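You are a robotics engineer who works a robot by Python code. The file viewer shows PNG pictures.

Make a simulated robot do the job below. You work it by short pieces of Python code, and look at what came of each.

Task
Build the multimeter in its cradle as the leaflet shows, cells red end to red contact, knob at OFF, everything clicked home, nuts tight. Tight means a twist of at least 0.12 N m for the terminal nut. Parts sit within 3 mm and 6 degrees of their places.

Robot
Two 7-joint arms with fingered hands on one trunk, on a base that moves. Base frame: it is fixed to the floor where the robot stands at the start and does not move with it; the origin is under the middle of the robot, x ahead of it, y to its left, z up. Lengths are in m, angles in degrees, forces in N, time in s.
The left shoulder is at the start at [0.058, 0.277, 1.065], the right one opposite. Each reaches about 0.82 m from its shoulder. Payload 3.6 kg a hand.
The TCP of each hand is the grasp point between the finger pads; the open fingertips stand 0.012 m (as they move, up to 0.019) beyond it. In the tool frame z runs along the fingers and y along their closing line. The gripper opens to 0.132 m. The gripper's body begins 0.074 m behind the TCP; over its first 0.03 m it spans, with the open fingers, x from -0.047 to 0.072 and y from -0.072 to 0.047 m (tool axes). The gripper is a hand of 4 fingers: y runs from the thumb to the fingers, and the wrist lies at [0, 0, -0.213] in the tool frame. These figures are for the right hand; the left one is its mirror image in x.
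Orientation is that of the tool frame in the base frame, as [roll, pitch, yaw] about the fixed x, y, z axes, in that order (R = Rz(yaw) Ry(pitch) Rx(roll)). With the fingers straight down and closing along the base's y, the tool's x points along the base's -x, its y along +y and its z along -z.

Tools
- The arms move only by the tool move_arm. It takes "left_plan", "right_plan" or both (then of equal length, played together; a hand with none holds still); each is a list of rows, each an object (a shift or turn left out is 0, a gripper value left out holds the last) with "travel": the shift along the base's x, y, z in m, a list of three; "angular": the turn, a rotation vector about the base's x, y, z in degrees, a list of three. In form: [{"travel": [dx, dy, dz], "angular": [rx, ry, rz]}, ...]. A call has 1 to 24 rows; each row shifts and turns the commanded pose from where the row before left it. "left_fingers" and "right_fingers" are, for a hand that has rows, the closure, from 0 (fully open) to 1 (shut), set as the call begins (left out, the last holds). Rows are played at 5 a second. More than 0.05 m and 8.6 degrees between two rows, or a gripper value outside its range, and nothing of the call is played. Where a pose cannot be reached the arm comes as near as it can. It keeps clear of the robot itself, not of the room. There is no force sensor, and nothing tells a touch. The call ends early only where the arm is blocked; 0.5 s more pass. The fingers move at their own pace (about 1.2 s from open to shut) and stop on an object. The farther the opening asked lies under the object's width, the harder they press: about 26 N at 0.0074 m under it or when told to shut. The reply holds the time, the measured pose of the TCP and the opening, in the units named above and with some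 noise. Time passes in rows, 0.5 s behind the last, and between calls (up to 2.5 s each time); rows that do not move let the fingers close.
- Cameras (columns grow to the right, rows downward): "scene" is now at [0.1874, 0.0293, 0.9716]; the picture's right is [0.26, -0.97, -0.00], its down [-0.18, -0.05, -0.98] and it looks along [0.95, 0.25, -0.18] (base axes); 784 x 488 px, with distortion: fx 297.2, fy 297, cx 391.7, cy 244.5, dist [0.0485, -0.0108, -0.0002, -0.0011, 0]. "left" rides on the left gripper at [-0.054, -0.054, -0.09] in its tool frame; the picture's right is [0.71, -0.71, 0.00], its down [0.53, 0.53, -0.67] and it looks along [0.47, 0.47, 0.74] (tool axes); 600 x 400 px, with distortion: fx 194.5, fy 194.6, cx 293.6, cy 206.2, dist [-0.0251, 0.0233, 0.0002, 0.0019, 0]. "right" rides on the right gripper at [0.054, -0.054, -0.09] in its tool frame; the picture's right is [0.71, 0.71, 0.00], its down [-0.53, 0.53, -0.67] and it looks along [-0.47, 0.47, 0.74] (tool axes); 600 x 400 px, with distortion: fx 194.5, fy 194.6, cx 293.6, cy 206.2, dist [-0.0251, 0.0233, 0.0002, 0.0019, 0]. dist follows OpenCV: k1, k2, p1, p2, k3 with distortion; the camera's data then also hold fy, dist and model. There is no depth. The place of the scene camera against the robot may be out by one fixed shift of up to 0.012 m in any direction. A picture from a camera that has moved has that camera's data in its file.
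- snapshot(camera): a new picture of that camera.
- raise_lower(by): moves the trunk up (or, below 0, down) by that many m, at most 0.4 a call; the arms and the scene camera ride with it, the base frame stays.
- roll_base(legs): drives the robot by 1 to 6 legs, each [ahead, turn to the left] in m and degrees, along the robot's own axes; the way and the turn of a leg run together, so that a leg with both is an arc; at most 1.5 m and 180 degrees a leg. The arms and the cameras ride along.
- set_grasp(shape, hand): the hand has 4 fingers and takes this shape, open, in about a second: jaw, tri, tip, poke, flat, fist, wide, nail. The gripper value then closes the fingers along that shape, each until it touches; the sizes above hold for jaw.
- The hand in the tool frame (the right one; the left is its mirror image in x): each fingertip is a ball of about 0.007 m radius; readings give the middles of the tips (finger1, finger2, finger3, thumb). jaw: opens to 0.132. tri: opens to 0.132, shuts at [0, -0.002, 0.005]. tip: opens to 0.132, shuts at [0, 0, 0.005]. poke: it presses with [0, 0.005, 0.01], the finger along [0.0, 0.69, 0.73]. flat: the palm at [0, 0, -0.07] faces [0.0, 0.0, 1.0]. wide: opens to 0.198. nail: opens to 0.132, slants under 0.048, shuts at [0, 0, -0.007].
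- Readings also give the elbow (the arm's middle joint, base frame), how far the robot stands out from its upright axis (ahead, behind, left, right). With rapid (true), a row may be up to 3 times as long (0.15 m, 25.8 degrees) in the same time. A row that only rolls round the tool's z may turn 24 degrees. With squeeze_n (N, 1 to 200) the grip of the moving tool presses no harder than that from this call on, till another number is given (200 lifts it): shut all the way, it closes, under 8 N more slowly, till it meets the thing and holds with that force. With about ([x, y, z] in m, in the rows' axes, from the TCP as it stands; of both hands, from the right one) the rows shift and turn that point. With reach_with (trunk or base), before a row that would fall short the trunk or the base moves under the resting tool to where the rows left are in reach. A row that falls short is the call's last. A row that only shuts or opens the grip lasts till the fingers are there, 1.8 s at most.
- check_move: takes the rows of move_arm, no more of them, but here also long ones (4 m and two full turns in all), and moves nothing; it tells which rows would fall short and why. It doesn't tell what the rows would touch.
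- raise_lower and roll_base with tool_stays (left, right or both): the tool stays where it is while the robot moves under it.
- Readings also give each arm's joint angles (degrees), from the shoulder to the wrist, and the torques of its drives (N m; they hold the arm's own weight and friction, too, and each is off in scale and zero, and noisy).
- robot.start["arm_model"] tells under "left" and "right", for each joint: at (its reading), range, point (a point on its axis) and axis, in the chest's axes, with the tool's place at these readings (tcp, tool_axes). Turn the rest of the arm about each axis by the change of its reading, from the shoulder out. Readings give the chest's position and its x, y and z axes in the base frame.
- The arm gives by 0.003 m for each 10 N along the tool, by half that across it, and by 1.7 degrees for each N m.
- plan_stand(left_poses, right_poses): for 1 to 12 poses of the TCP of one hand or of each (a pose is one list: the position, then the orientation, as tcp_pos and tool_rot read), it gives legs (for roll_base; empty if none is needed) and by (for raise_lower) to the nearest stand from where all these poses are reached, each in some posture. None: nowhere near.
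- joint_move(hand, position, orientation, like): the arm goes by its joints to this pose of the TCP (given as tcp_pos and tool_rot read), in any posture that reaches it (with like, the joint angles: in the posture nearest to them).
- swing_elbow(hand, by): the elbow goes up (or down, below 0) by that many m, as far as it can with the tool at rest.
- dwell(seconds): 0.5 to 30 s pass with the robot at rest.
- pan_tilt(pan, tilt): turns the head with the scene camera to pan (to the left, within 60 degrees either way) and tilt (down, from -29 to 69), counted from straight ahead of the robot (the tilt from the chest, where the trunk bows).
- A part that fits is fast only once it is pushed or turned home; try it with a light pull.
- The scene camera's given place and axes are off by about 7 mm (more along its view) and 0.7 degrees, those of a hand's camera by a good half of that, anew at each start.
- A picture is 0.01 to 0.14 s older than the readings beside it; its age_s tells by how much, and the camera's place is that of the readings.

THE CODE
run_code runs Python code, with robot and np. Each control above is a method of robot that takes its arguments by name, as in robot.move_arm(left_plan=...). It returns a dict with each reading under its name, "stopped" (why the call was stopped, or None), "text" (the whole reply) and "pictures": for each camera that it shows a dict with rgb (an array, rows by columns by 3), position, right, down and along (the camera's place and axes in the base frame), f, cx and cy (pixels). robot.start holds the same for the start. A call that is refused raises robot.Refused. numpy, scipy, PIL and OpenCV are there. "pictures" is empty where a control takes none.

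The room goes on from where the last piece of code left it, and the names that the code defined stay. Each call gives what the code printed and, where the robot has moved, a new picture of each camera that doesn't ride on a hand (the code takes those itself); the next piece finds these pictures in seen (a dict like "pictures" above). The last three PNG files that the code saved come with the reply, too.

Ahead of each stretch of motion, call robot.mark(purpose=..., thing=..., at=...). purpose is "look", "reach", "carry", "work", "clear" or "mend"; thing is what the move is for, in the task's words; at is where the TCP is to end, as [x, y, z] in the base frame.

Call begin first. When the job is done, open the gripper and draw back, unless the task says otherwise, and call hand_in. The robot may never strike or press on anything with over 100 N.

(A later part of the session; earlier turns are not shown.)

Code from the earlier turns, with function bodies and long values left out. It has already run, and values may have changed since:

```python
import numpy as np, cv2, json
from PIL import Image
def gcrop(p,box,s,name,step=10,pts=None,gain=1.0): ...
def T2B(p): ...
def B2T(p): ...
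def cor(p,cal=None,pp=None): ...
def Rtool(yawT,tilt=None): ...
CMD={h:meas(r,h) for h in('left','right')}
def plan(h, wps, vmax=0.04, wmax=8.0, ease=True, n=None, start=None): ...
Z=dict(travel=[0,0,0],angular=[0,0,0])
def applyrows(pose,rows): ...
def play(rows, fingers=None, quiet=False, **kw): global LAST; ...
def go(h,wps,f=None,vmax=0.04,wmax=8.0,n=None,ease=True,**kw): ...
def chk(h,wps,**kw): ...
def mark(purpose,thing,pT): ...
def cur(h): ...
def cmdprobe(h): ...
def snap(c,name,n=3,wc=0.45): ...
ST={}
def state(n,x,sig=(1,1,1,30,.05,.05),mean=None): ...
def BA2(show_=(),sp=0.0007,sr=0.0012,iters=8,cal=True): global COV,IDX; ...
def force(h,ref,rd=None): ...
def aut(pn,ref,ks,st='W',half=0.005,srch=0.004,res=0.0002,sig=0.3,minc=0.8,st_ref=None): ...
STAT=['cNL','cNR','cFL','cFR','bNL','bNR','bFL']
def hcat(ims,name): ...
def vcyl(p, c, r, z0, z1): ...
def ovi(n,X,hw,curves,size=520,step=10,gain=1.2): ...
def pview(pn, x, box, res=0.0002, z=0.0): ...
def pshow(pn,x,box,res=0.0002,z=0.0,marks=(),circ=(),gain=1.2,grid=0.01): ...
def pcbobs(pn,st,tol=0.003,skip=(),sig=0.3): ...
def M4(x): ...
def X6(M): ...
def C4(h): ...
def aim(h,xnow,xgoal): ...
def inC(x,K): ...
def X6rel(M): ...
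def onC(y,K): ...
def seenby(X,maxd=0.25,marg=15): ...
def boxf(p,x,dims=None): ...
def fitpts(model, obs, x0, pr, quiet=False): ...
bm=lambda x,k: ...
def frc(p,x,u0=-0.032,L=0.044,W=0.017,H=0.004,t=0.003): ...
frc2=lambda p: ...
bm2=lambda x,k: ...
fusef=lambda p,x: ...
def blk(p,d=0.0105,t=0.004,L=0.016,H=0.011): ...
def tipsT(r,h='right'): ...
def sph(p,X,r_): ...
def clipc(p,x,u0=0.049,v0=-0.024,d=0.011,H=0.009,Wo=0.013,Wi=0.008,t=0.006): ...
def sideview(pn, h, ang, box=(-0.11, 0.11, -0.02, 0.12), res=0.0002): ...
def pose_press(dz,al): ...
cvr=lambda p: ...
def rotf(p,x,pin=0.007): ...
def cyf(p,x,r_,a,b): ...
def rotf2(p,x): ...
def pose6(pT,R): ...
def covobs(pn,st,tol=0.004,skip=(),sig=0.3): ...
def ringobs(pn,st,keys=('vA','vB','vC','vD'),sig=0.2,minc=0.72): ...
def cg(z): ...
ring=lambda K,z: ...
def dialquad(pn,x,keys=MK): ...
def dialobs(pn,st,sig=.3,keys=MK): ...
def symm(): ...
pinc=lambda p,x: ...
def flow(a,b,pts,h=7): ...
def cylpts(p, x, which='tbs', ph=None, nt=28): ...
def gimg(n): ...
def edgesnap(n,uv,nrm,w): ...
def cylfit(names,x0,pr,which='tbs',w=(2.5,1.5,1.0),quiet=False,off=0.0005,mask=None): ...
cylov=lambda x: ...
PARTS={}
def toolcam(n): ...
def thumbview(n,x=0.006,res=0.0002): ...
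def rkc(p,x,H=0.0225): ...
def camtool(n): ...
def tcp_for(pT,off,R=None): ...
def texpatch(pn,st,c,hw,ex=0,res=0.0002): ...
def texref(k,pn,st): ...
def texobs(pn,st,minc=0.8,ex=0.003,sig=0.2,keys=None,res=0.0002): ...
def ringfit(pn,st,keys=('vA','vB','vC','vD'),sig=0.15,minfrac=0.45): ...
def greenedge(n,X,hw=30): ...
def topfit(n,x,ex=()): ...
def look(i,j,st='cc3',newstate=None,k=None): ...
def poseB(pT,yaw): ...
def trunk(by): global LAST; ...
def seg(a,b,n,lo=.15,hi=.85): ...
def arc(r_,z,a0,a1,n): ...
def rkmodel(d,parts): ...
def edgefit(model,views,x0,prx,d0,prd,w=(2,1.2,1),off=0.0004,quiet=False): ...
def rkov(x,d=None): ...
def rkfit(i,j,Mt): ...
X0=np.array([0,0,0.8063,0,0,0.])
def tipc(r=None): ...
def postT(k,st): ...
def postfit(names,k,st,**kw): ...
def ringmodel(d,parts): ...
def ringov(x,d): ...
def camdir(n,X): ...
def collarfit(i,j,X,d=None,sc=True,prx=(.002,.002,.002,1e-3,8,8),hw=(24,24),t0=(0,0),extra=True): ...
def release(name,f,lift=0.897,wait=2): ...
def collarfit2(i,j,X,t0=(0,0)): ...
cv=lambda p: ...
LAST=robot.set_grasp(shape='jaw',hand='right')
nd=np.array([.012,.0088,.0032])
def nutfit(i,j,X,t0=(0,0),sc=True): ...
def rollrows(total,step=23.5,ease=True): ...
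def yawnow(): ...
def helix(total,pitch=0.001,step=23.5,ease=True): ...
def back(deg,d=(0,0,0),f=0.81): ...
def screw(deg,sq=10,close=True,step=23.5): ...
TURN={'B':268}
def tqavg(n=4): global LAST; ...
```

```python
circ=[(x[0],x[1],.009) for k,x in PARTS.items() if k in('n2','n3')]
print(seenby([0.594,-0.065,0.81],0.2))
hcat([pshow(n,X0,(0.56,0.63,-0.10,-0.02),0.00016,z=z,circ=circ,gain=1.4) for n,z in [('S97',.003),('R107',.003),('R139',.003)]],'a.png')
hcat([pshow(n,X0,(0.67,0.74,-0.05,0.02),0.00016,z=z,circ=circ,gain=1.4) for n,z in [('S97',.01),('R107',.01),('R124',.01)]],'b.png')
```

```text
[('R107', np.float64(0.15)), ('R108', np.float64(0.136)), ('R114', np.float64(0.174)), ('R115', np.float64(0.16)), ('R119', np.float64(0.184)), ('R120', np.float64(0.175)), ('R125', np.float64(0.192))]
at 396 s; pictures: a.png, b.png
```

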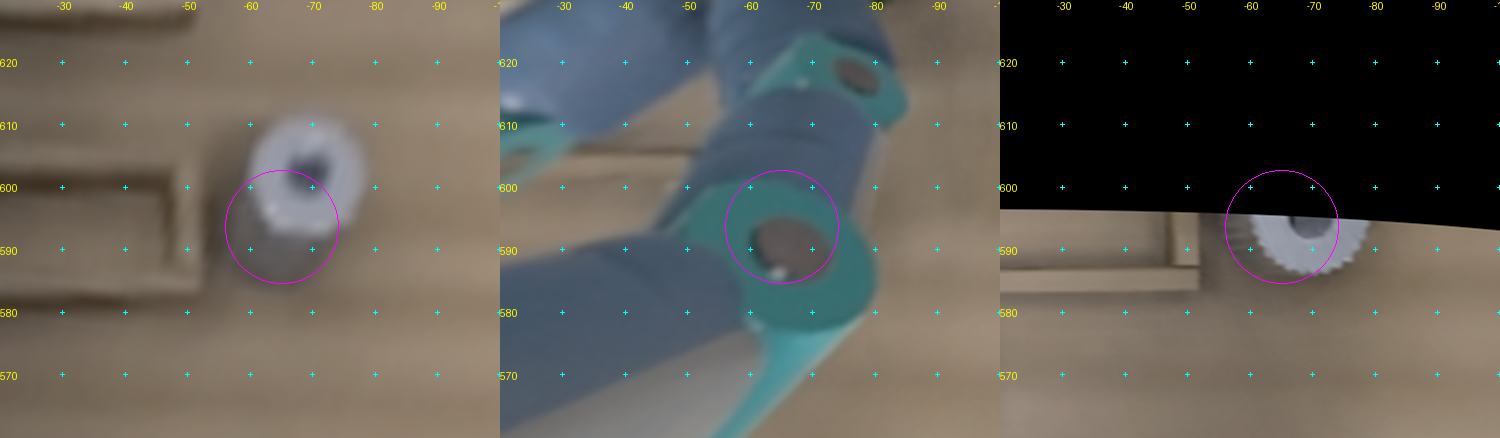

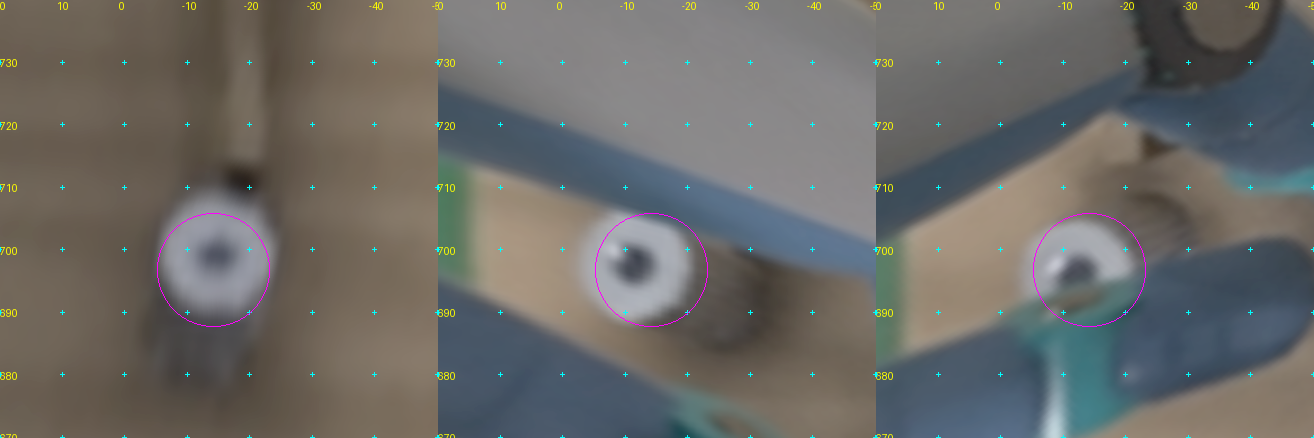

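```python
N2=PARTS['n2'][:2]+[-0.0005,-0.0008]
c=cur('right'); mark('clear','terminal nut',[c[0],c[1],0.897])
rows=[dict(travel=[0,0,0],angular=[0,0,4.0]),Z]; rows+=plan('right',[([c[0],c[1],0.897],None)],n=3,start=applyrows(CMD['right'],rows))
r=play({'right':rows},{'right':0.80},squeeze_n=10)
print((np.array(r['right_fingertips'])*1000).round(0))
mark('reach','terminal nut',[*N2,0.8216])
y0=yawnow()
wps=[([0.545,0.04,0.897],70),([N2[0]-0.003,N2[1]+0.006,0.868],225-y0-70),([*N2,0.840],None)]
chk('right',wps+[([*N2,0.8216],None)])
r=go('right',wps,vmax=0.03,wmax=18,rapid=True)
print((np.array(r['right_fingertips'])*1000).round(0))
snap('right','R152'); snap('scene','S134'); aut('S134','S74',STAT); state('cc21',ST['cc20']['x'],(.002,.002,.0005,1,.2,.2)); print(len(texobs('S134','cc21')),ringfit('S134','cc21')); BA2(['cc21'])
b1=cylfit(['R152'],PARTS['n2'],[.004,.004,.0001,.0002,.0002],w=(3,2,1))
PB=postT('B','cc21'); bl=cylfit(['S134'],[*PB[:2],.859,.871,.0088],[.0003,.0003,.002,.002,.0002],w=(1.5,1,1))
hcat([ovi('R152',b1[[0,1,3]],50,cylov(b1),size=600,gain=1.4),ovi('S134',bl[[0,1,2]],30,cylov(bl),size=600)],'a.png')
```

```text
t397.9 right T[0.5129 0.1032 0.8953] yaw 54.3 err mm [ 0.4  1.2 -1.7] deg [-0.42 -0.07  0.3 ] open 0.0264 stop None
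   q [65.1, 34.1, -61.4, 120.2, 75.0, -102.3, 154.4] tq [11.13, 3.35, 6.25, 1.53, -0.05, 0.19, 0.29]
[[ 20.   0.   5.]
 [ -0.  18.   4.]
 [-20.  -0.   6.]
 [ -0. -20.   5.]]
every row is in reach
right fingertips at the last pose, as now bent (base frame): [[0.584, 0.015, 0.813], [0.58, 0.042, 0.814], [0.607, 0.048, 0.813], [0.612, 0.02, 0.814]]
t400.9 right T[ 0.5927 -0.0639  0.8362] yaw -134.4 err mm [-0.5  2.  -3.8] deg [ 0.21 -0.21  0.6 ] open 0.0264 stop None
   q [55.8, 70.8, -70.3, 129.1, 73.2, -78.5, -39.1] tq [8.01, 6.83, 5.83, 1.82, -0.17, 0.22, 0.26]
[[ 20.   0.   5.]
 [ -0.  18.   4.]
 [-20.  -0.   6.]
 [ -0. -20.   5.]]
12 {}
state cc21 [0.5386 0.1521 0.852 ] [ 0.44  0.01 -0.08] +- [0.3 0.2 0.3] [0.11 0.14 0.12]
cyl [ 0.5943 -0.0646  0.8063  0.8183  0.0087] +- [0.5 0.5 0.1 0.2 0.1] off [0. 0.] rms 0.26
cyl [0.513  0.1021 0.8599 0.8715 0.0087] +- [0.3 0.3 0.5 0.4 0.1] off [0.1 0.2] rms 0.28
at 401 s; pictures: scene, a.png
```

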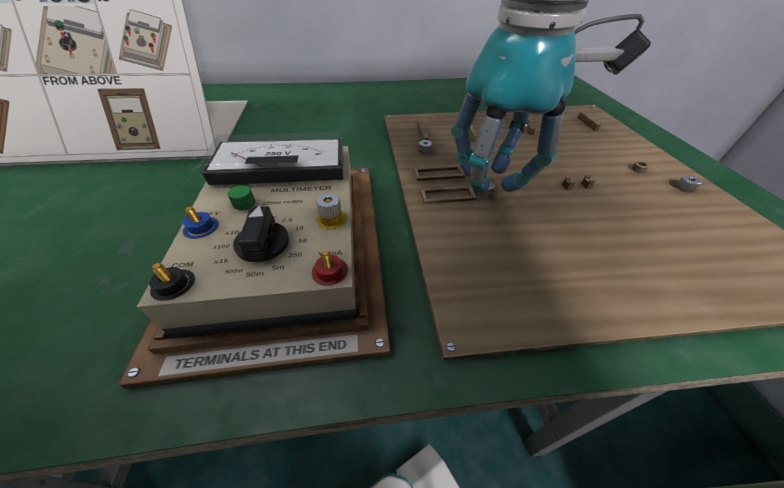

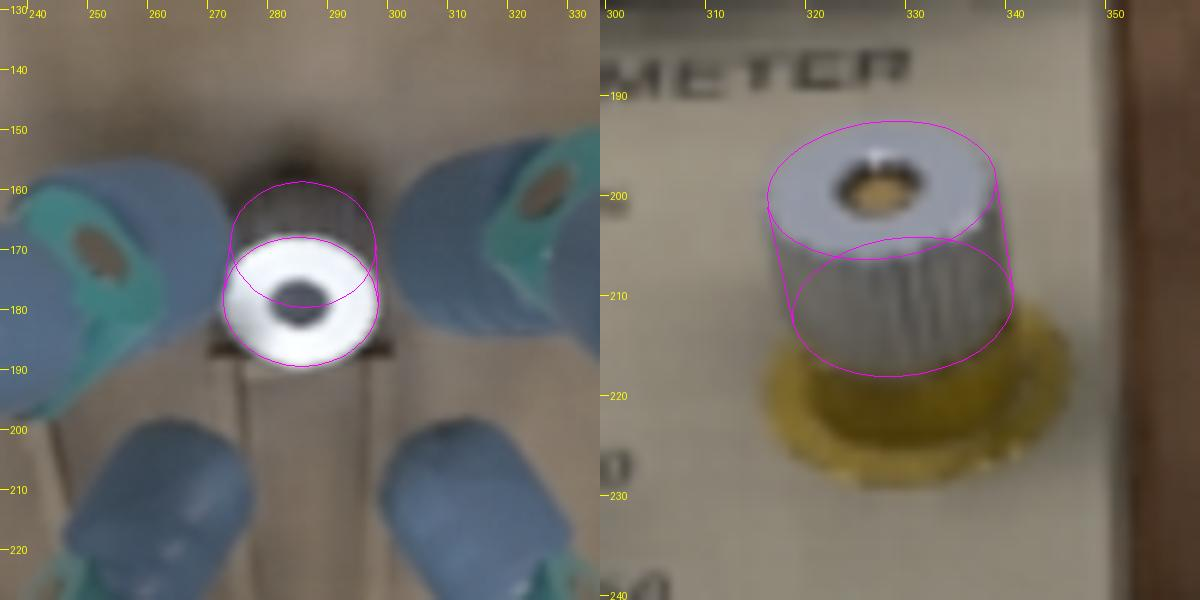

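```python
e=cmdprobe('right'); print(e.round(2), e.mean(0))
```

```text
[[-0.19  0.08 -3.2 ]
 [-0.86  0.48 -3.1 ]
 [ 0.05  0.91 -2.7 ]
 [ 0.2   0.22 -2.6 ]] [-0.2028  0.4241 -2.9   ]
at 401 s; pictures: scene
```

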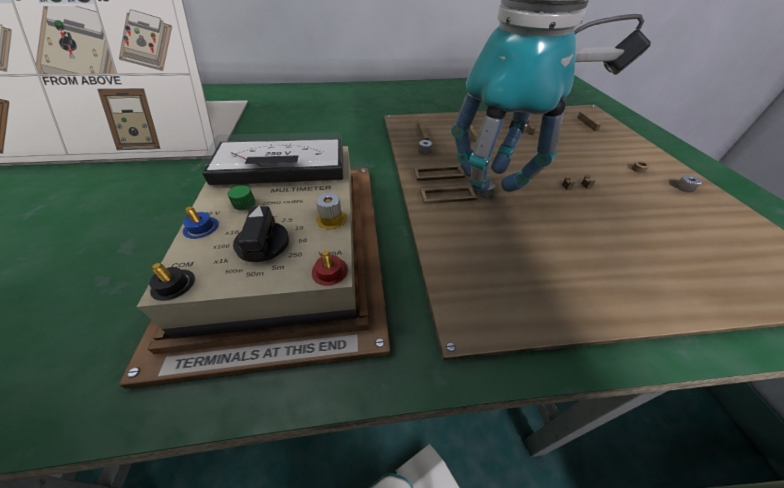

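```python
CMD['right']=(CMD['right'][0]+e.mean(0)/1000,CMD['right'][1])
def quant(rows):
    T=np.round(np.cumsum([q['travel'] for q in rows],0),4); T=np.diff(np.vstack([[0,0,0],T]),axis=0)
    A=np.round(np.cumsum([q['angular'] for q in rows],0),1); A=np.diff(np.vstack([[0,0,0],A]),axis=0)
    return [dict(travel=[round(float(a),4) for a in t],angular=[round(float(a),1) for a in w]) for t,w in zip(T,A)]
_play0=play
def play(rows,fingers=None,quiet=False,**kw): return _play0({h:quant(v) for h,v in rows.items()},fingers,quiet,**kw)
r=go('right',[([0.5940,-0.0657,0.8216],None)],n=2)
r=play({'right':[Z]},{'right':1.0},squeeze_n=10)
t=np.array(r['right_fingertips']); print((t*1000).round(1))
snap('right','R153')
ok=0.010<t[0,0]<0.017 and 0.010<t[1,1]<0.017 and 0.023<t[0,0]-t[2,0]<0.030
if ok:
    PC=postT('C','cc21'); off=np.r_[tipc(),0]; tg=tcp_for([PC[0]-0.0003,PC[1]-0.0003,0.8885],off,Rtool(315)); print(off,tg)
    mark('carry','terminal nut',[tg[0],tg[1],0.877])
    c=cur('right')
    wps=[(c+[0,0,0.02],None),([0.57,-0.01,0.885],22),([0.53,0.06,0.902],22),([tg[0]+0.009,tg[1]-0.015,0.902],Rtool(315)),(tg,None)]
    r=play({'right':plan('right',wps,vmax=0.033)+[Z]})
    print((np.array(r['right_fingertips'])*1000).round(1))
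    Mt=look(154,135,st='cc21')
    ct=B2T((Mt@np.r_[tipc(),0.003,1])[:3]); print('nut top by tips',ct, 'post',postT('C','cc21'))
    xc=nutfit(154,135,ct,sc=False)
    Image.fromarray(cor('R154')['rgb']).resize((1200,800),Image.BICUBIC).save('a.png')
```

```text
t401.6 right T[ 0.5942 -0.0656  0.8221] yaw -134.5 err mm [0.2 0.1 0.5] deg [ 0.28 -0.14  0.5 ] open 0.0265 stop None
   q [54.5, 70.1, -71.1, 127.9, 71.2, -77.5, -39.4] tq [8.21, 6.31, 5.65, 2.41, -0.17, 0.12, 0.29]
t402.7 right T[ 0.594  -0.0652  0.8221] yaw -134.5 err mm [-0.1  0.5  0.5] deg [ 0.28 -0.14  0.5 ] open 0.011 stop None
   q [54.5, 70.0, -71.1, 127.9, 71.2, -77.5, -39.4] tq [8.15, 6.42, 5.84, 1.87, -0.18, 0.26, 0.26]
[[ 12.4   0.1   5.1]
 [  0.3  12.6   4.9]
 [-13.2   0.6   5.8]
 [  0.  -13.1   5.1]]
[-0.0004 -0.0003  0.    ] [0.457  0.2008 0.8885]
t406.2 right T[0.4588 0.2008 0.8891] yaw -44.7 err mm [1.8 0.1 0.6] deg [0.35 0.35 0.3 ] open 0.0125 stop None
   q [82.1, 19.3, -76.0, 104.9, 80.8, -88.2, -99.0] tq [11.78, 3.94, 7.3, 1.68, -0.14, 0.26, 0.31]
[[ 12.4   0.1   5.1]
 [  0.2  12.3   4.9]
 [-13.3   0.2   4.9]
 [ -0.9 -11.4   4.4]]
R154 13 [0.33 0.91] []
S135 12 [-0.13 -0.03] []
state cc21 [0.5387 0.1522 0.852 ] [ 0.39 -0.05 -0.12] +- [0.2 0.2 0.2] [0.07 0.09 0.08]
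tool [0.4573 0.1998 0.8892] cmd [0.457  0.2007 0.8885]
nut top by tips [0.4566 0.1998 0.8862] post [0.4573 0.2017 0.8518]
pose [0.4579 0.1999 0.8862] [  0.   -16.4   -2.22] +- [0.2 0.1 0.1] [0.  1.5 1.1] dims [12.   8.8  3.2] off [ 0.  0. -0.] rms 0.41
at 406 s; pictures: scene, b.png, a.png
```

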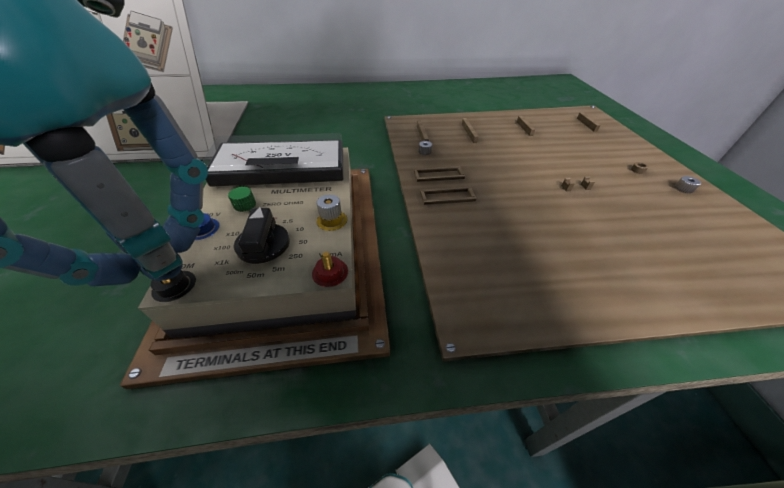

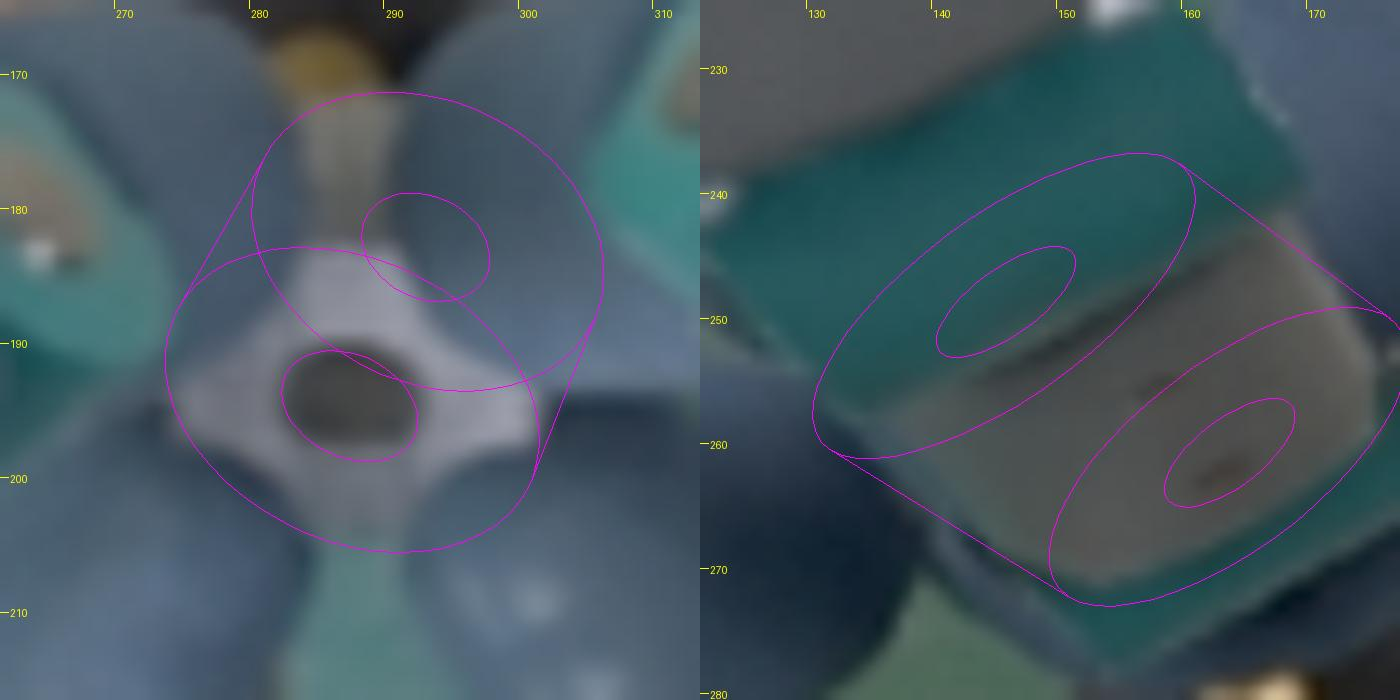

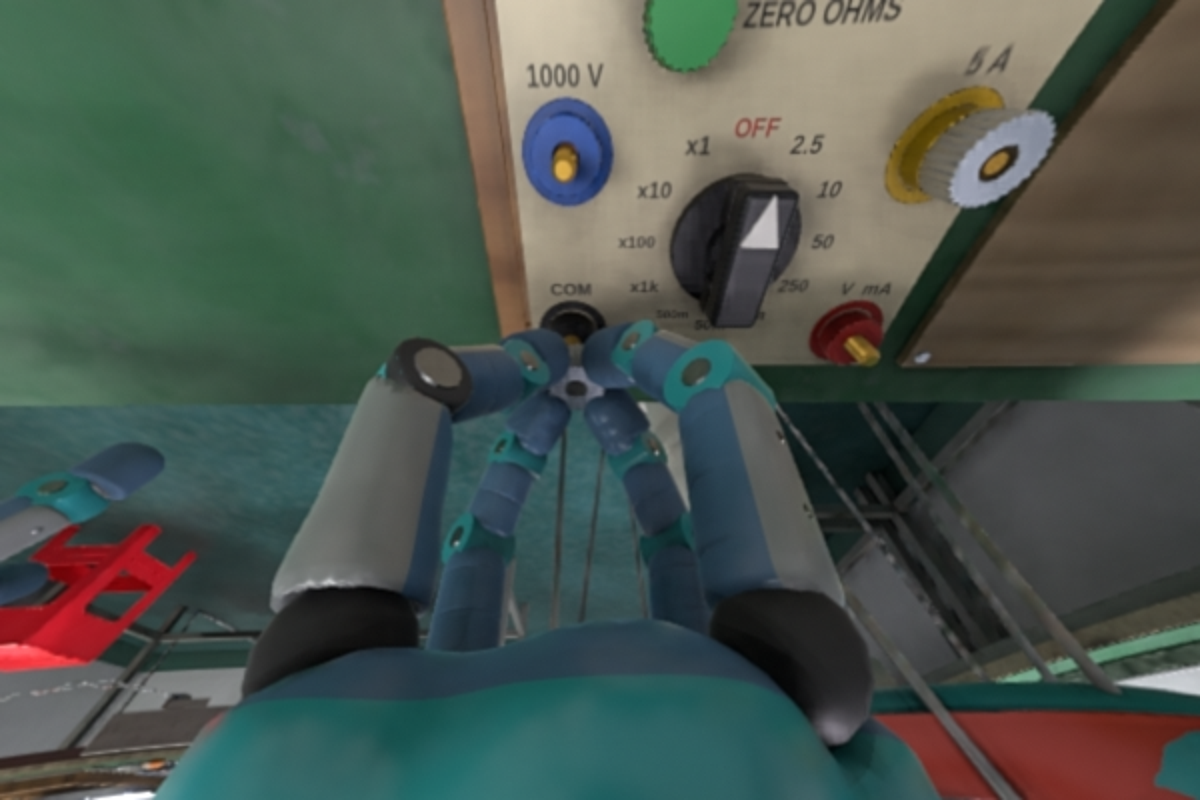

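```python
def nutfit1(i,X,sz=0.0003):
    a=camdir('R%d'%i,X)
    V={'R%d'%i:[('h',a,a+340,18),('t',a-10,a+10,3),('b',a-8,a+8,3)]}
    x,_=edgefit(ringmodel,V,[*X,0,0,0],(.002,.002,sz,1e-3,1,1),nd,[1e-5,1e-5,.0003],off=1e-5,w=(2,1.5,1,1)); return x
ct=B2T((Mt@np.r_[tipc(),0.0037,1])[:3]); print(ct)
xc=nutfit1(154,ct)
PC=postT('C','cc21'); pc=cylfit(['S134'],[PC[0],PC[1],.861,.869,.003],[.0004,.0004,1e-4,1e-4,.0004],which='s',w=(1.5,1,1),off=1e-4); print(PC)
cv=lambda p:ringov(xc,nd)(p)+vcyl(p,pc[:2],.003,.859,.871)
hcat([ovi('R154',xc[:3]-[0,0,.01],26,cv,size=700,gain=1.5),ovi('S134',[*pc[:2],.865],20,cylov([*pc[:2],.859,.871,.003]),size=700)],'b.png')
```

```text
[0.4566 0.1998 0.8855]
pose [0.4576 0.1998 0.8853] [-0.   -0.15 -0.75] +- [0.3 0.1 0.3] [0.  1.  0.9] dims [12.   8.8  3.2] off [ 0.  0. -0.] rms 0.18
cyl [0.4572 0.2018 0.861  0.869  0.003 ] +- [0.3 0.3 0.1 0.1 0.1] off [-0.  0.] rms 0.09
[0.4573 0.2017 0.8518]
at 406 s; pictures: b.png
```

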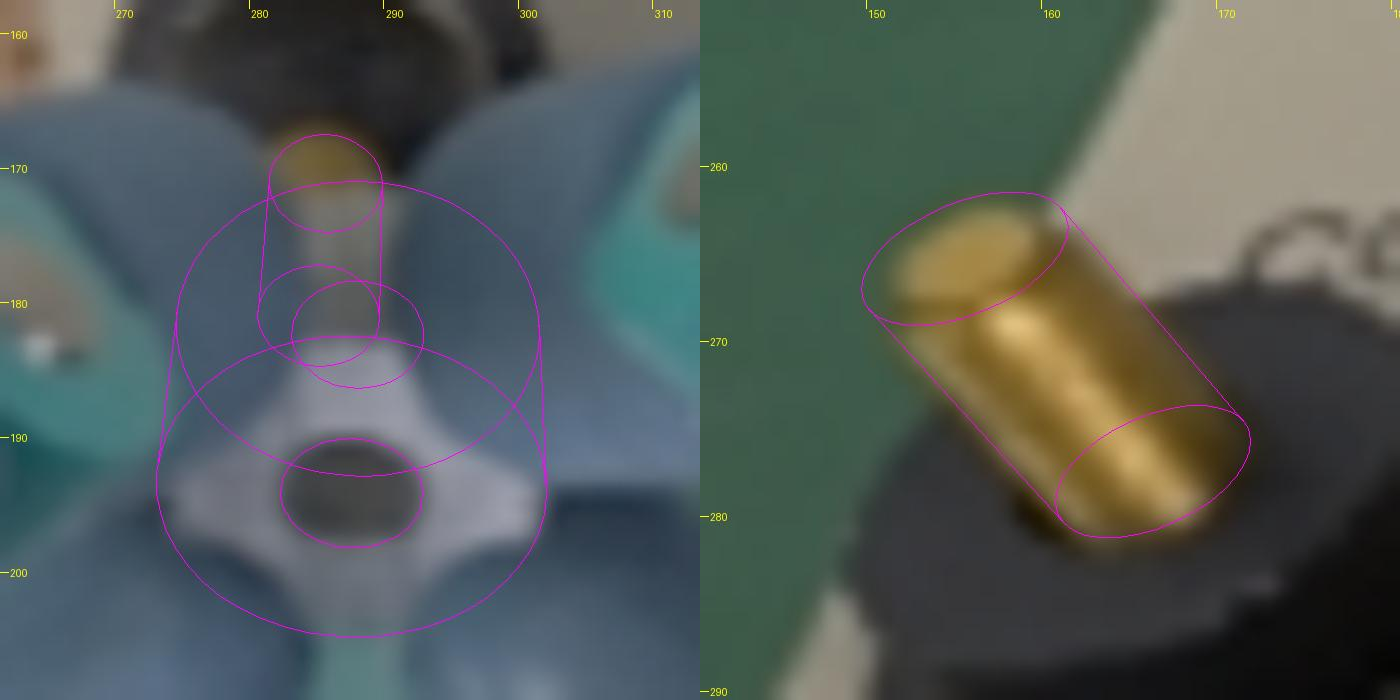

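```python
ref=LAST; nk=(np.linalg.inv(camtool('R154'))@np.r_[T2B(xc[:3]),1])[:3]; print(nk*1000)
c1=cur('right').copy()
r=go('right',[(c1+[-0.0001,0.0011,-0.0018],None)],n=2)
Mt=look(155,136,st='cc21'); ct=B2T((Mt@np.r_[nk,1])[:3]); print('nut top',ct,'post',postT('C','cc21'))
```

```text
[ 0.2084 -0.3019  3.8484]
t407.0 right T[0.4563 0.2016 0.8864] yaw -44.7 err mm [-0.6 -0.3 -0.3] deg [0.35 0.35 0.3 ] open 0.0125 stop None
   q [82.0, 19.0, -76.3, 104.5, 80.5, -87.9, -99.0] tq [11.25, 3.48, 6.74, 1.44, -0.16, 0.23, 0.27]
R155 13 [-0.19  0.28] []
S136 12 [-0.22 -0.04] []
state cc21 [0.5387 0.1522 0.852 ] [ 0.39 -0.08 -0.11] +- [0.2 0.1 0.2] [0.07 0.07 0.07]
tool [0.4566 0.2013 0.8869] cmd [0.4569 0.2019 0.8867]
nut top [0.457  0.2013 0.883 ] post [0.4573 0.2017 0.8518]
at 407 s; pictures: scene
```

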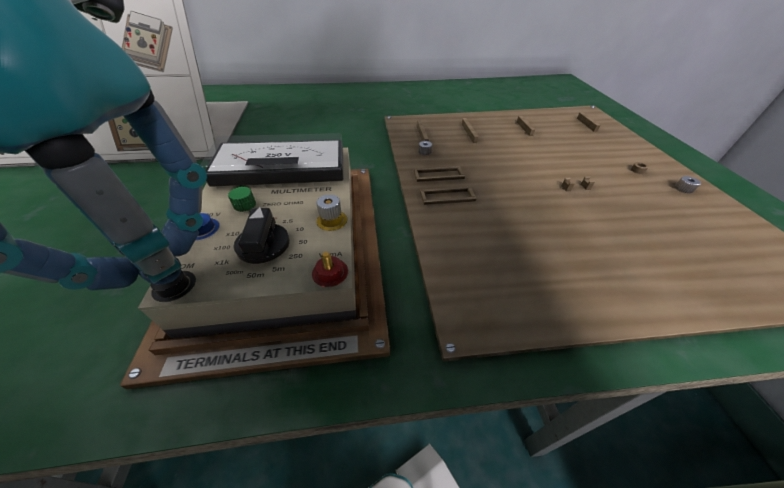

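```python
c1=cur('right').copy()
r=go('right',[(c1+[0.0003,0.0002,-0.0093],None)],n=4)
force('right',ref); print((np.array(r['right_fingertips'])*1000).round(1))
Mt=look(156,137,st='cc21',newstate='cc22'); ct=B2T((Mt@np.r_[nk,1])[:3]); print('nut top',ct,'post',postT('C','cc22'))
xc=nutfit1(156,ct)
print(r["right joints allow a turn about the tool's z of"])
print(robot.check_move(right_plan=rollrows(-264))['text'][:300])
ovi('R156',xc[:3]-[0,0,.005],26,ringov(xc,nd),size=600,gain=1.5).save('b.png')
Image.fromarray(cor('L26')['rgb']).resize((1200,800),Image.BICUBIC).save('a.png')
```

```text
t408.1 right T[0.457  0.2017 0.8795] yaw -44.7 err mm [-0.2 -0.3  2.1] deg [0.42 0.28 0.3 ] open 0.0126 stop None
   q [81.4, 18.7, -76.9, 104.0, 79.7, -87.4, -99.3] tq [9.93, 2.59, 5.41, 1.12, -0.26, 0.62, 0.26]
   force by hand N [-0.8  2.1 -7.6] Nm [-0.06 -0.03  0.05]
[[ 12.4   0.1   5.1]
 [  0.   12.1   5.1]
 [-13.3   0.2   4.9]
 [ -0.9 -11.4   4.4]]
R156 12 [-0.    0.34] []
S137 12 [-0.27 -0.26] []
state cc22 [0.5387 0.1521 0.852 ] [ 0.52 -0.08 -0.12] +- [0.2 0.2 0.2] [0.08 0.1  0.09]
tool [0.4575 0.202  0.8794] cmd [0.4572 0.202  0.8774]
nut top [0.4578 0.2021 0.8756] post [0.4572 0.2014 0.8517]
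pose [0.4576 0.2021 0.8756] [ 0.    0.26 -1.23] +- [0.2 0.1 0.3] [0.  1.  0.9] dims [12.    8.8   3.16] off [-0. -0. -0.] rms 0.15
[280.0, -70.0]
every row is in reach
right fingertips at the last pose, as now bent (base frame): [[0.425, 0.284, 0.873], [0.43, 0.267, 0.873], [0.412, 0.262, 0.873], [0.408, 0.279, 0.873]]
at 408 s; pictures: scene, b.png, a.png
```

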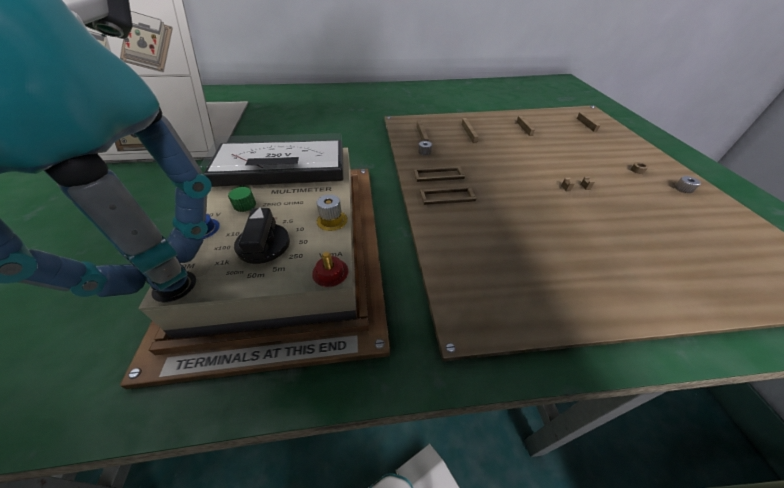

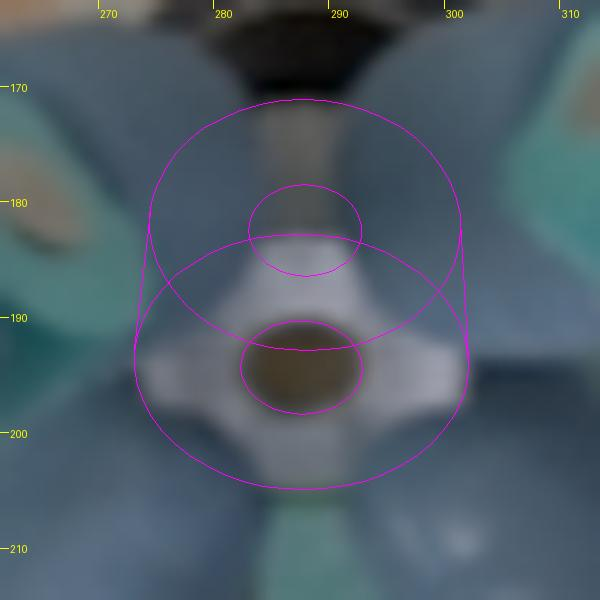

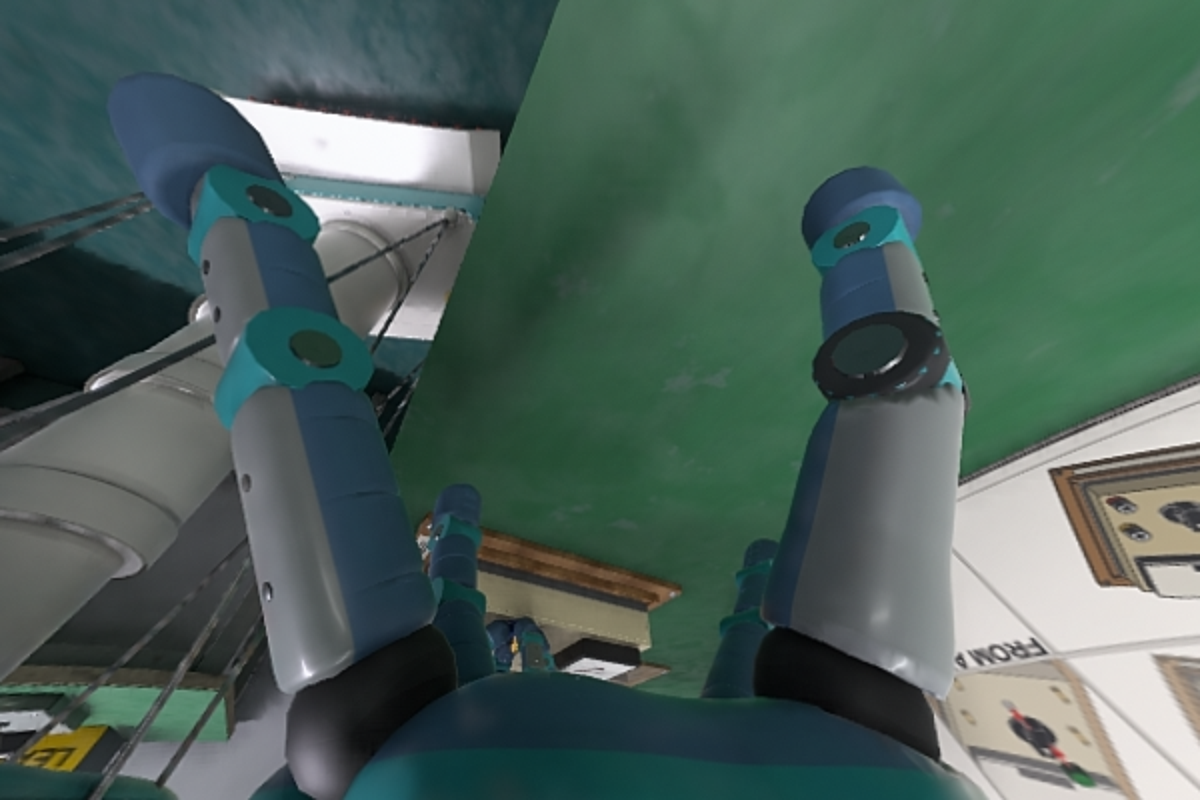

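```python
mark('work','terminal nut',cur('right')-[0,0,0.005])
r=play({'right':rollrows(-267)}); TURN['C']=267
P=postT('C','cc22'); c=cur('right')
for k in range(3):
    d=(0,-0.0005,0.8757-c[2]) if k==0 else (0,0,0)
    r=back(332,d=d); r=screw(332); TURN['C']+=332
    if r['stopped'] or r['right_joint torques'][6]>0.4: break
Mt=look(157,138,st='cc22',newstate='cc23'); print(TURN)
P=postT('C','cc23'); xc=nutfit(157,138,[P[0],P[1],0.872]); print(P)
```

```text
t411.1 right T[0.4563 0.2011 0.8796] yaw 48.2 err mm [-0.9 -0.9  2.2] deg [-0.23  0.34  0.2 ] open 0.0126 stop None
   q [69.4, 13.9, -65.0, 103.3, 69.9, -102.1, 163.8] tq [9.52, 1.73, 5.87, 2.53, 0.16, 0.07, 0.26]
back: q7 -163.8 tq7 0.24 tips [ 19.  18. -19. -19.] err [0.8 0.7 0.4]
screw: q7 164.0 tq7 0.25 tips [ 12.  13. -13. -13.] err [-0.1 -0.9 -0.5] dyaw 0.4
back: q7 -163.7 tq7 0.24 tips [ 19.  20. -19. -19.] err [1.3 0.2 1.3]
screw: q7 164.2 tq7 0.27 tips [ 13.  12. -13. -12.] err [ 0.5 -0.5  0.4] dyaw 0.1
back: q7 -163.3 tq7 0.23 tips [ 19.  20. -19. -19.] err [-0.5  0.  -0.2]
screw: q7 164.3 tq7 0.22 tips [ 13.  12. -12. -13.] err [ 1.  -0.7 -1.1] dyaw -0.0
R157 2 [-0.05 -0.65] []
S138 12 [0.05 0.11] []
state cc23 [0.5386 0.1521 0.8523] [ 0.43 -0.01 -0.11] +- [0.2 0.2 0.2] [0.1  0.13 0.11]
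tool [0.4576 0.2015 0.8731] cmd [0.4572 0.2015 0.873 ]
{'B': 1595, 'C': 1263}
pose [0.4581 0.2013 0.8712] [ 0.    1.01 -0.92] +- [0.1 0.1 0.1] [0.  0.7 1. ] dims [12.   8.8  3.2] off [-0.  0.  0.  0. -0. -0.] rms 0.26
[0.4572 0.2015 0.8521]
at 438 s; pictures: scene, b.png
```

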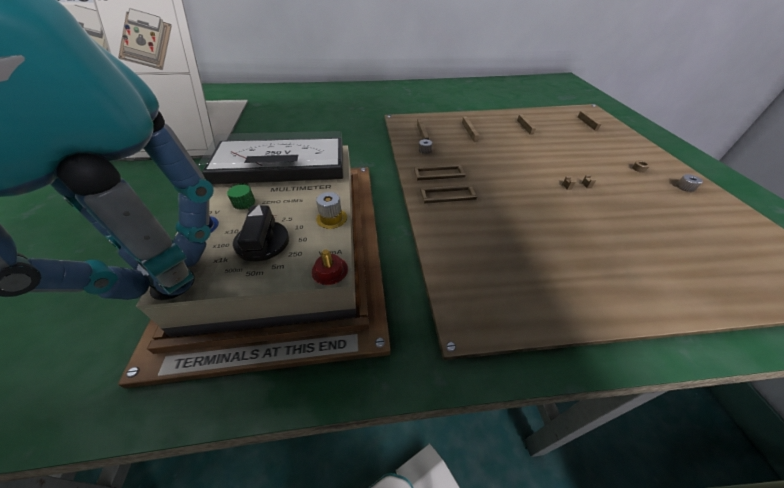

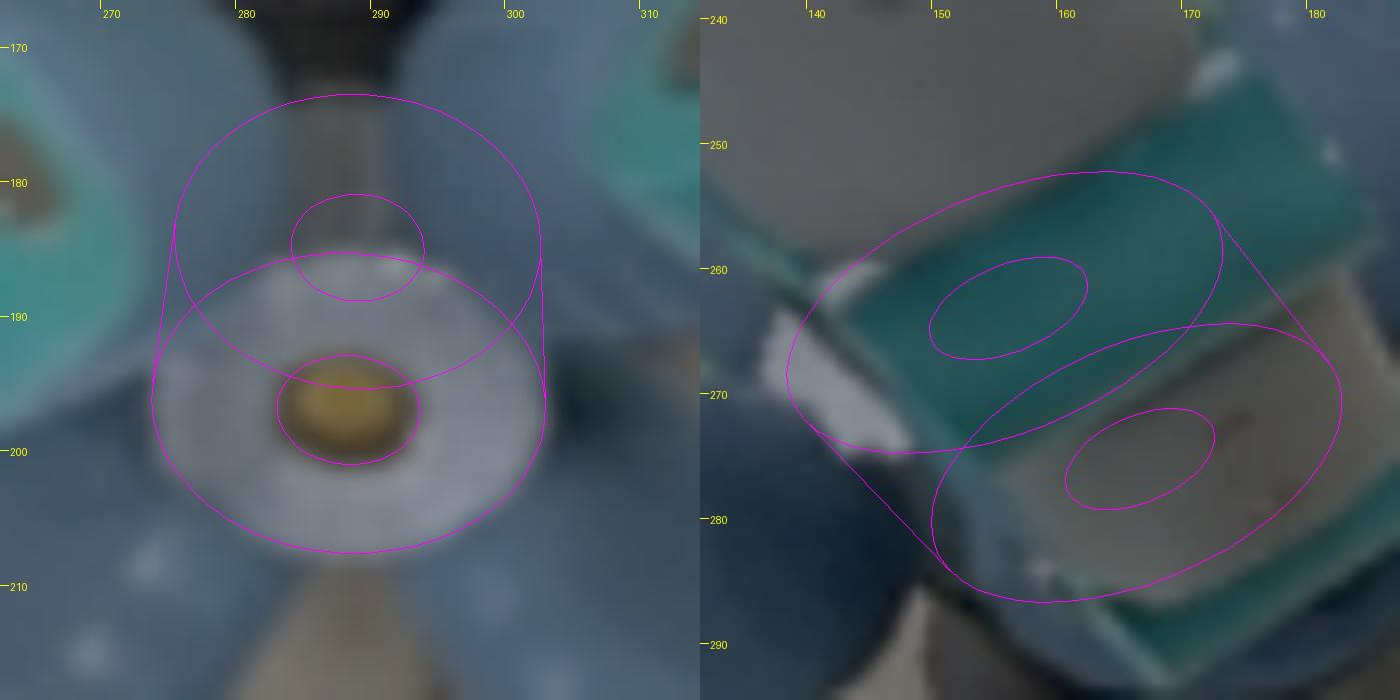

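```python
def tighten(k,first,room=332,sq=15):
    r=screw(first,sq=sq); TURN[k]+=first; room-=first; tq=r['right_joint torques'][6]-0.26
    while room>0 and not r['stopped']:
        if tq>0.12:
            tq=tqavg(2)
            if tq>0.21: break
        s=min(room,16 if tq<0.07 else max(4,round((0.27-tq)/0.016)))
        r=play({'right':helix(-s,step=8.3,ease=False)},quiet=True); TURN[k]+=s; room-=s; tq=r['right_joint torques'][6]-0.26
        print(TURN[k],'tq %.2f'%tq,(np.array(r['right_fingertips'])[[0,1,2,3],[0,1,0,1]]*1000).round(0),'q7',r['right_joint angles'][6])
    return tq,room
r=back(332,d=(0,0,-0.0005))
print(tighten('C',1495-TURN['C']))
snap('right','R158'); snap('scene','S139')
gcrop(cor('R158'),(258,162,318,222),10,'a.png',gain=1.4)
```

```text
back: q7 -163.4 tq7 0.21 tips [ 19.  20. -19. -19.] err [-0.9 -0.4  1.6]
screw: q7 67.4 tq7 0.35 tips [ 13.  11. -11. -12.] err [0.7 0.5 0.3] dyaw -0.1
1506 tq 0.09 [ 13.  11. -11. -12.] q7 77.6
1517 tq 0.08 [ 13.  11. -11. -12.] q7 88.4
1529 tq 0.18 [ 13.  11. -11. -12.] q7 99.6
tq7 [0.44 0.4  0.41] mean-idle 0.157 tq5,6 [0.44 0.09] tips [ 13.  11. -11. -12.]
1536 tq 0.24 [ 13.  11. -11. -12.] q7 107.1
tq7 [0.5  0.41 0.42] mean-idle 0.183 tq5,6 [0.44 0.21] tips [ 13.  11. -11. -12.]
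1541 tq 0.23 [ 13.  11. -11. -12.] q7 111.9
tq7 [0.49 0.44 0.43] mean-idle 0.193 tq5,6 [0.08 0.47] tips [ 13.  11. -11. -12.]
1546 tq 0.23 [ 13.  12. -11. -12.] q7 116.3
tq7 [0.49 0.45 0.46] mean-idle 0.207 tq5,6 [0.24 0.29] tips [ 13.  12. -11. -12.]
1550 tq 0.20 [ 13.  12. -11. -12.] q7 120.5
tq7 [0.46 0.5  0.48] mean-idle 0.220 tq5,6 [0.54 0.39] tips [ 13.  12. -11. -12.]
(np.float64(0.21999999999999997), 45)
at 456 s; pictures: scene, a.png
```

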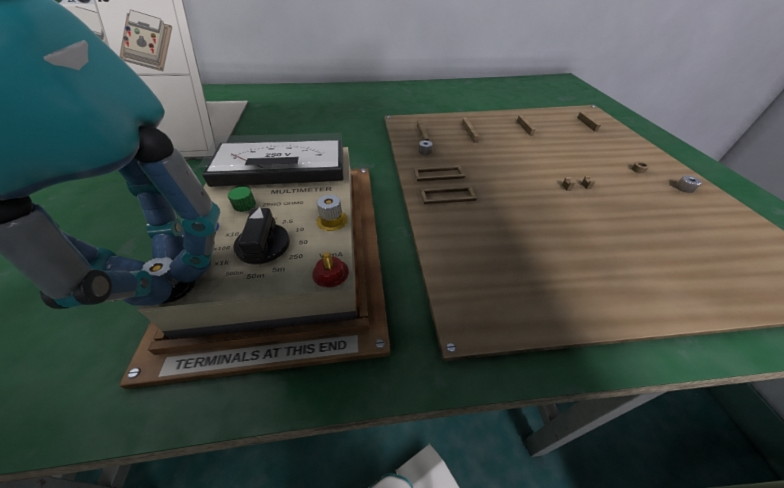

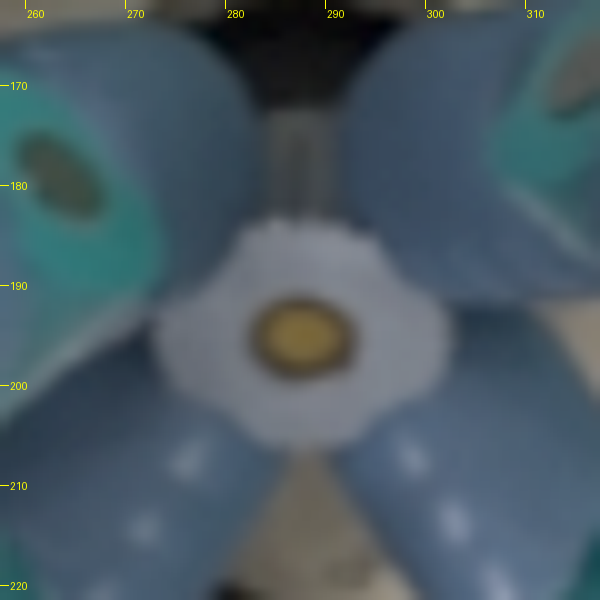

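```python
print(cmdprobe('right').mean(0))
N3=PARTS['n3'][:2]+[-0.0005,-0.0005]
def leave(name):
    c=cur('right'); mark('clear',name,[c[0],c[1],0.897])
    rows=[dict(travel=[0,0,0],angular=[0,0,4.0]),Z]; rows+=plan('right',[([c[0],c[1],0.897],None)],n=3,start=applyrows(CMD['right'],rows))
    r=play({'right':rows},{'right':0.80},squeeze_n=10); print((np.array(r['right_fingertips'])[[0,1,2,3],[0,1,0,1]]*1000).round(0))
leave('terminal nut')
mark('reach','terminal nut',[*N3,0.8205])
y0=yawnow(); dy=208-y0; print(y0)
wps=[([0.52,0.14,0.902],dy*.3),([0.655,0.02,0.893],dy*.5),([*N3,0.862],dy*.2),([*N3,0.840],None)]
chk('right',wps+[([*N3,0.8205],None)])
r=go('right',wps,vmax=0.035,wmax=12,rapid=True)
print((np.array(r['right_fingertips'])*1000).round(0))
snap('right','R159'); snap('scene','S140'); aut('S140','S74',STAT); state('cc24',ST['cc23']['x'],(.002,.002,.0005,1,.2,.2)); print(len(texobs('S140','cc24')),ringfit('S140','cc24')); BA2(['cc24'])
b1=cylfit(['R159'],PARTS['n3'],[.004,.004,.0001,.0002,.0002],w=(3,2,1))
P=postT('C','cc24'); bl=cylfit(['S140'],[*P[:2],.859,.871,.0088],[.0003,.0003,.002,.002,.0002],w=(1.5,1,1))
hcat([ovi('R159',b1[[0,1,3]],50,cylov(b1),size=600,gain=1.4),ovi('S140',bl[[0,1,2]],35,cylov(bl),size=600)],'a.png')
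```

```text
[ 0.0666 -0.1234  0.225 ]
t457.7 right T[0.4572 0.2013 0.899 ] yaw 97.1 err mm [ 0.  -0.3  2. ] deg [-0.1  -0.01  0.1 ] open 0.0256 stop None
   q [76.5, 16.8, -68.7, 104.6, 76.7, -97.2, 117.9] tq [11.5, 2.54, 6.86, 1.78, -0.05, 0.22, 0.28]
[ 20.  20. -18. -21.]
97.00000000000068
every row is in reach
right fingertips at the last pose, as now bent (base frame): [[0.674, 0.086, 0.815], [0.677, 0.114, 0.815], [0.705, 0.11, 0.815], [0.702, 0.082, 0.816]]
t460.8 right T[ 0.6965 -0.0132  0.841 ] yaw -151.6 err mm [0.2 1.4 1. ] deg [ 0.05 -0.09  0.4 ] open 0.0256 stop None
   q [64.2, 60.5, -70.9, 102.8, 80.3, -79.6, -37.6] tq [10.98, 6.05, 6.74, 1.26, -0.2, 0.27, 0.32]
[[ 20.   0.   6.]
 [ -1.  20.   6.]
 [-18.  -0.   6.]
 [  0. -21.   5.]]
13 {}
state cc24 [0.5375 0.152  0.852 ] [ 0.57  0.01 -0.12] +- [0.3 0.2 0.3] [0.11 0.13 0.11]
cyl [ 0.6973 -0.014   0.8063  0.8184  0.0086] +- [0.5 0.5 0.1 0.2 0.1] off [0. 0.] rms 0.17
cyl [0.456  0.2012 0.8598 0.8716 0.0087] +- [0.3 0.3 0.5 0.4 0.1] off [0.  0.1] rms 0.25
at 461 s; pictures: scene, a.png
```

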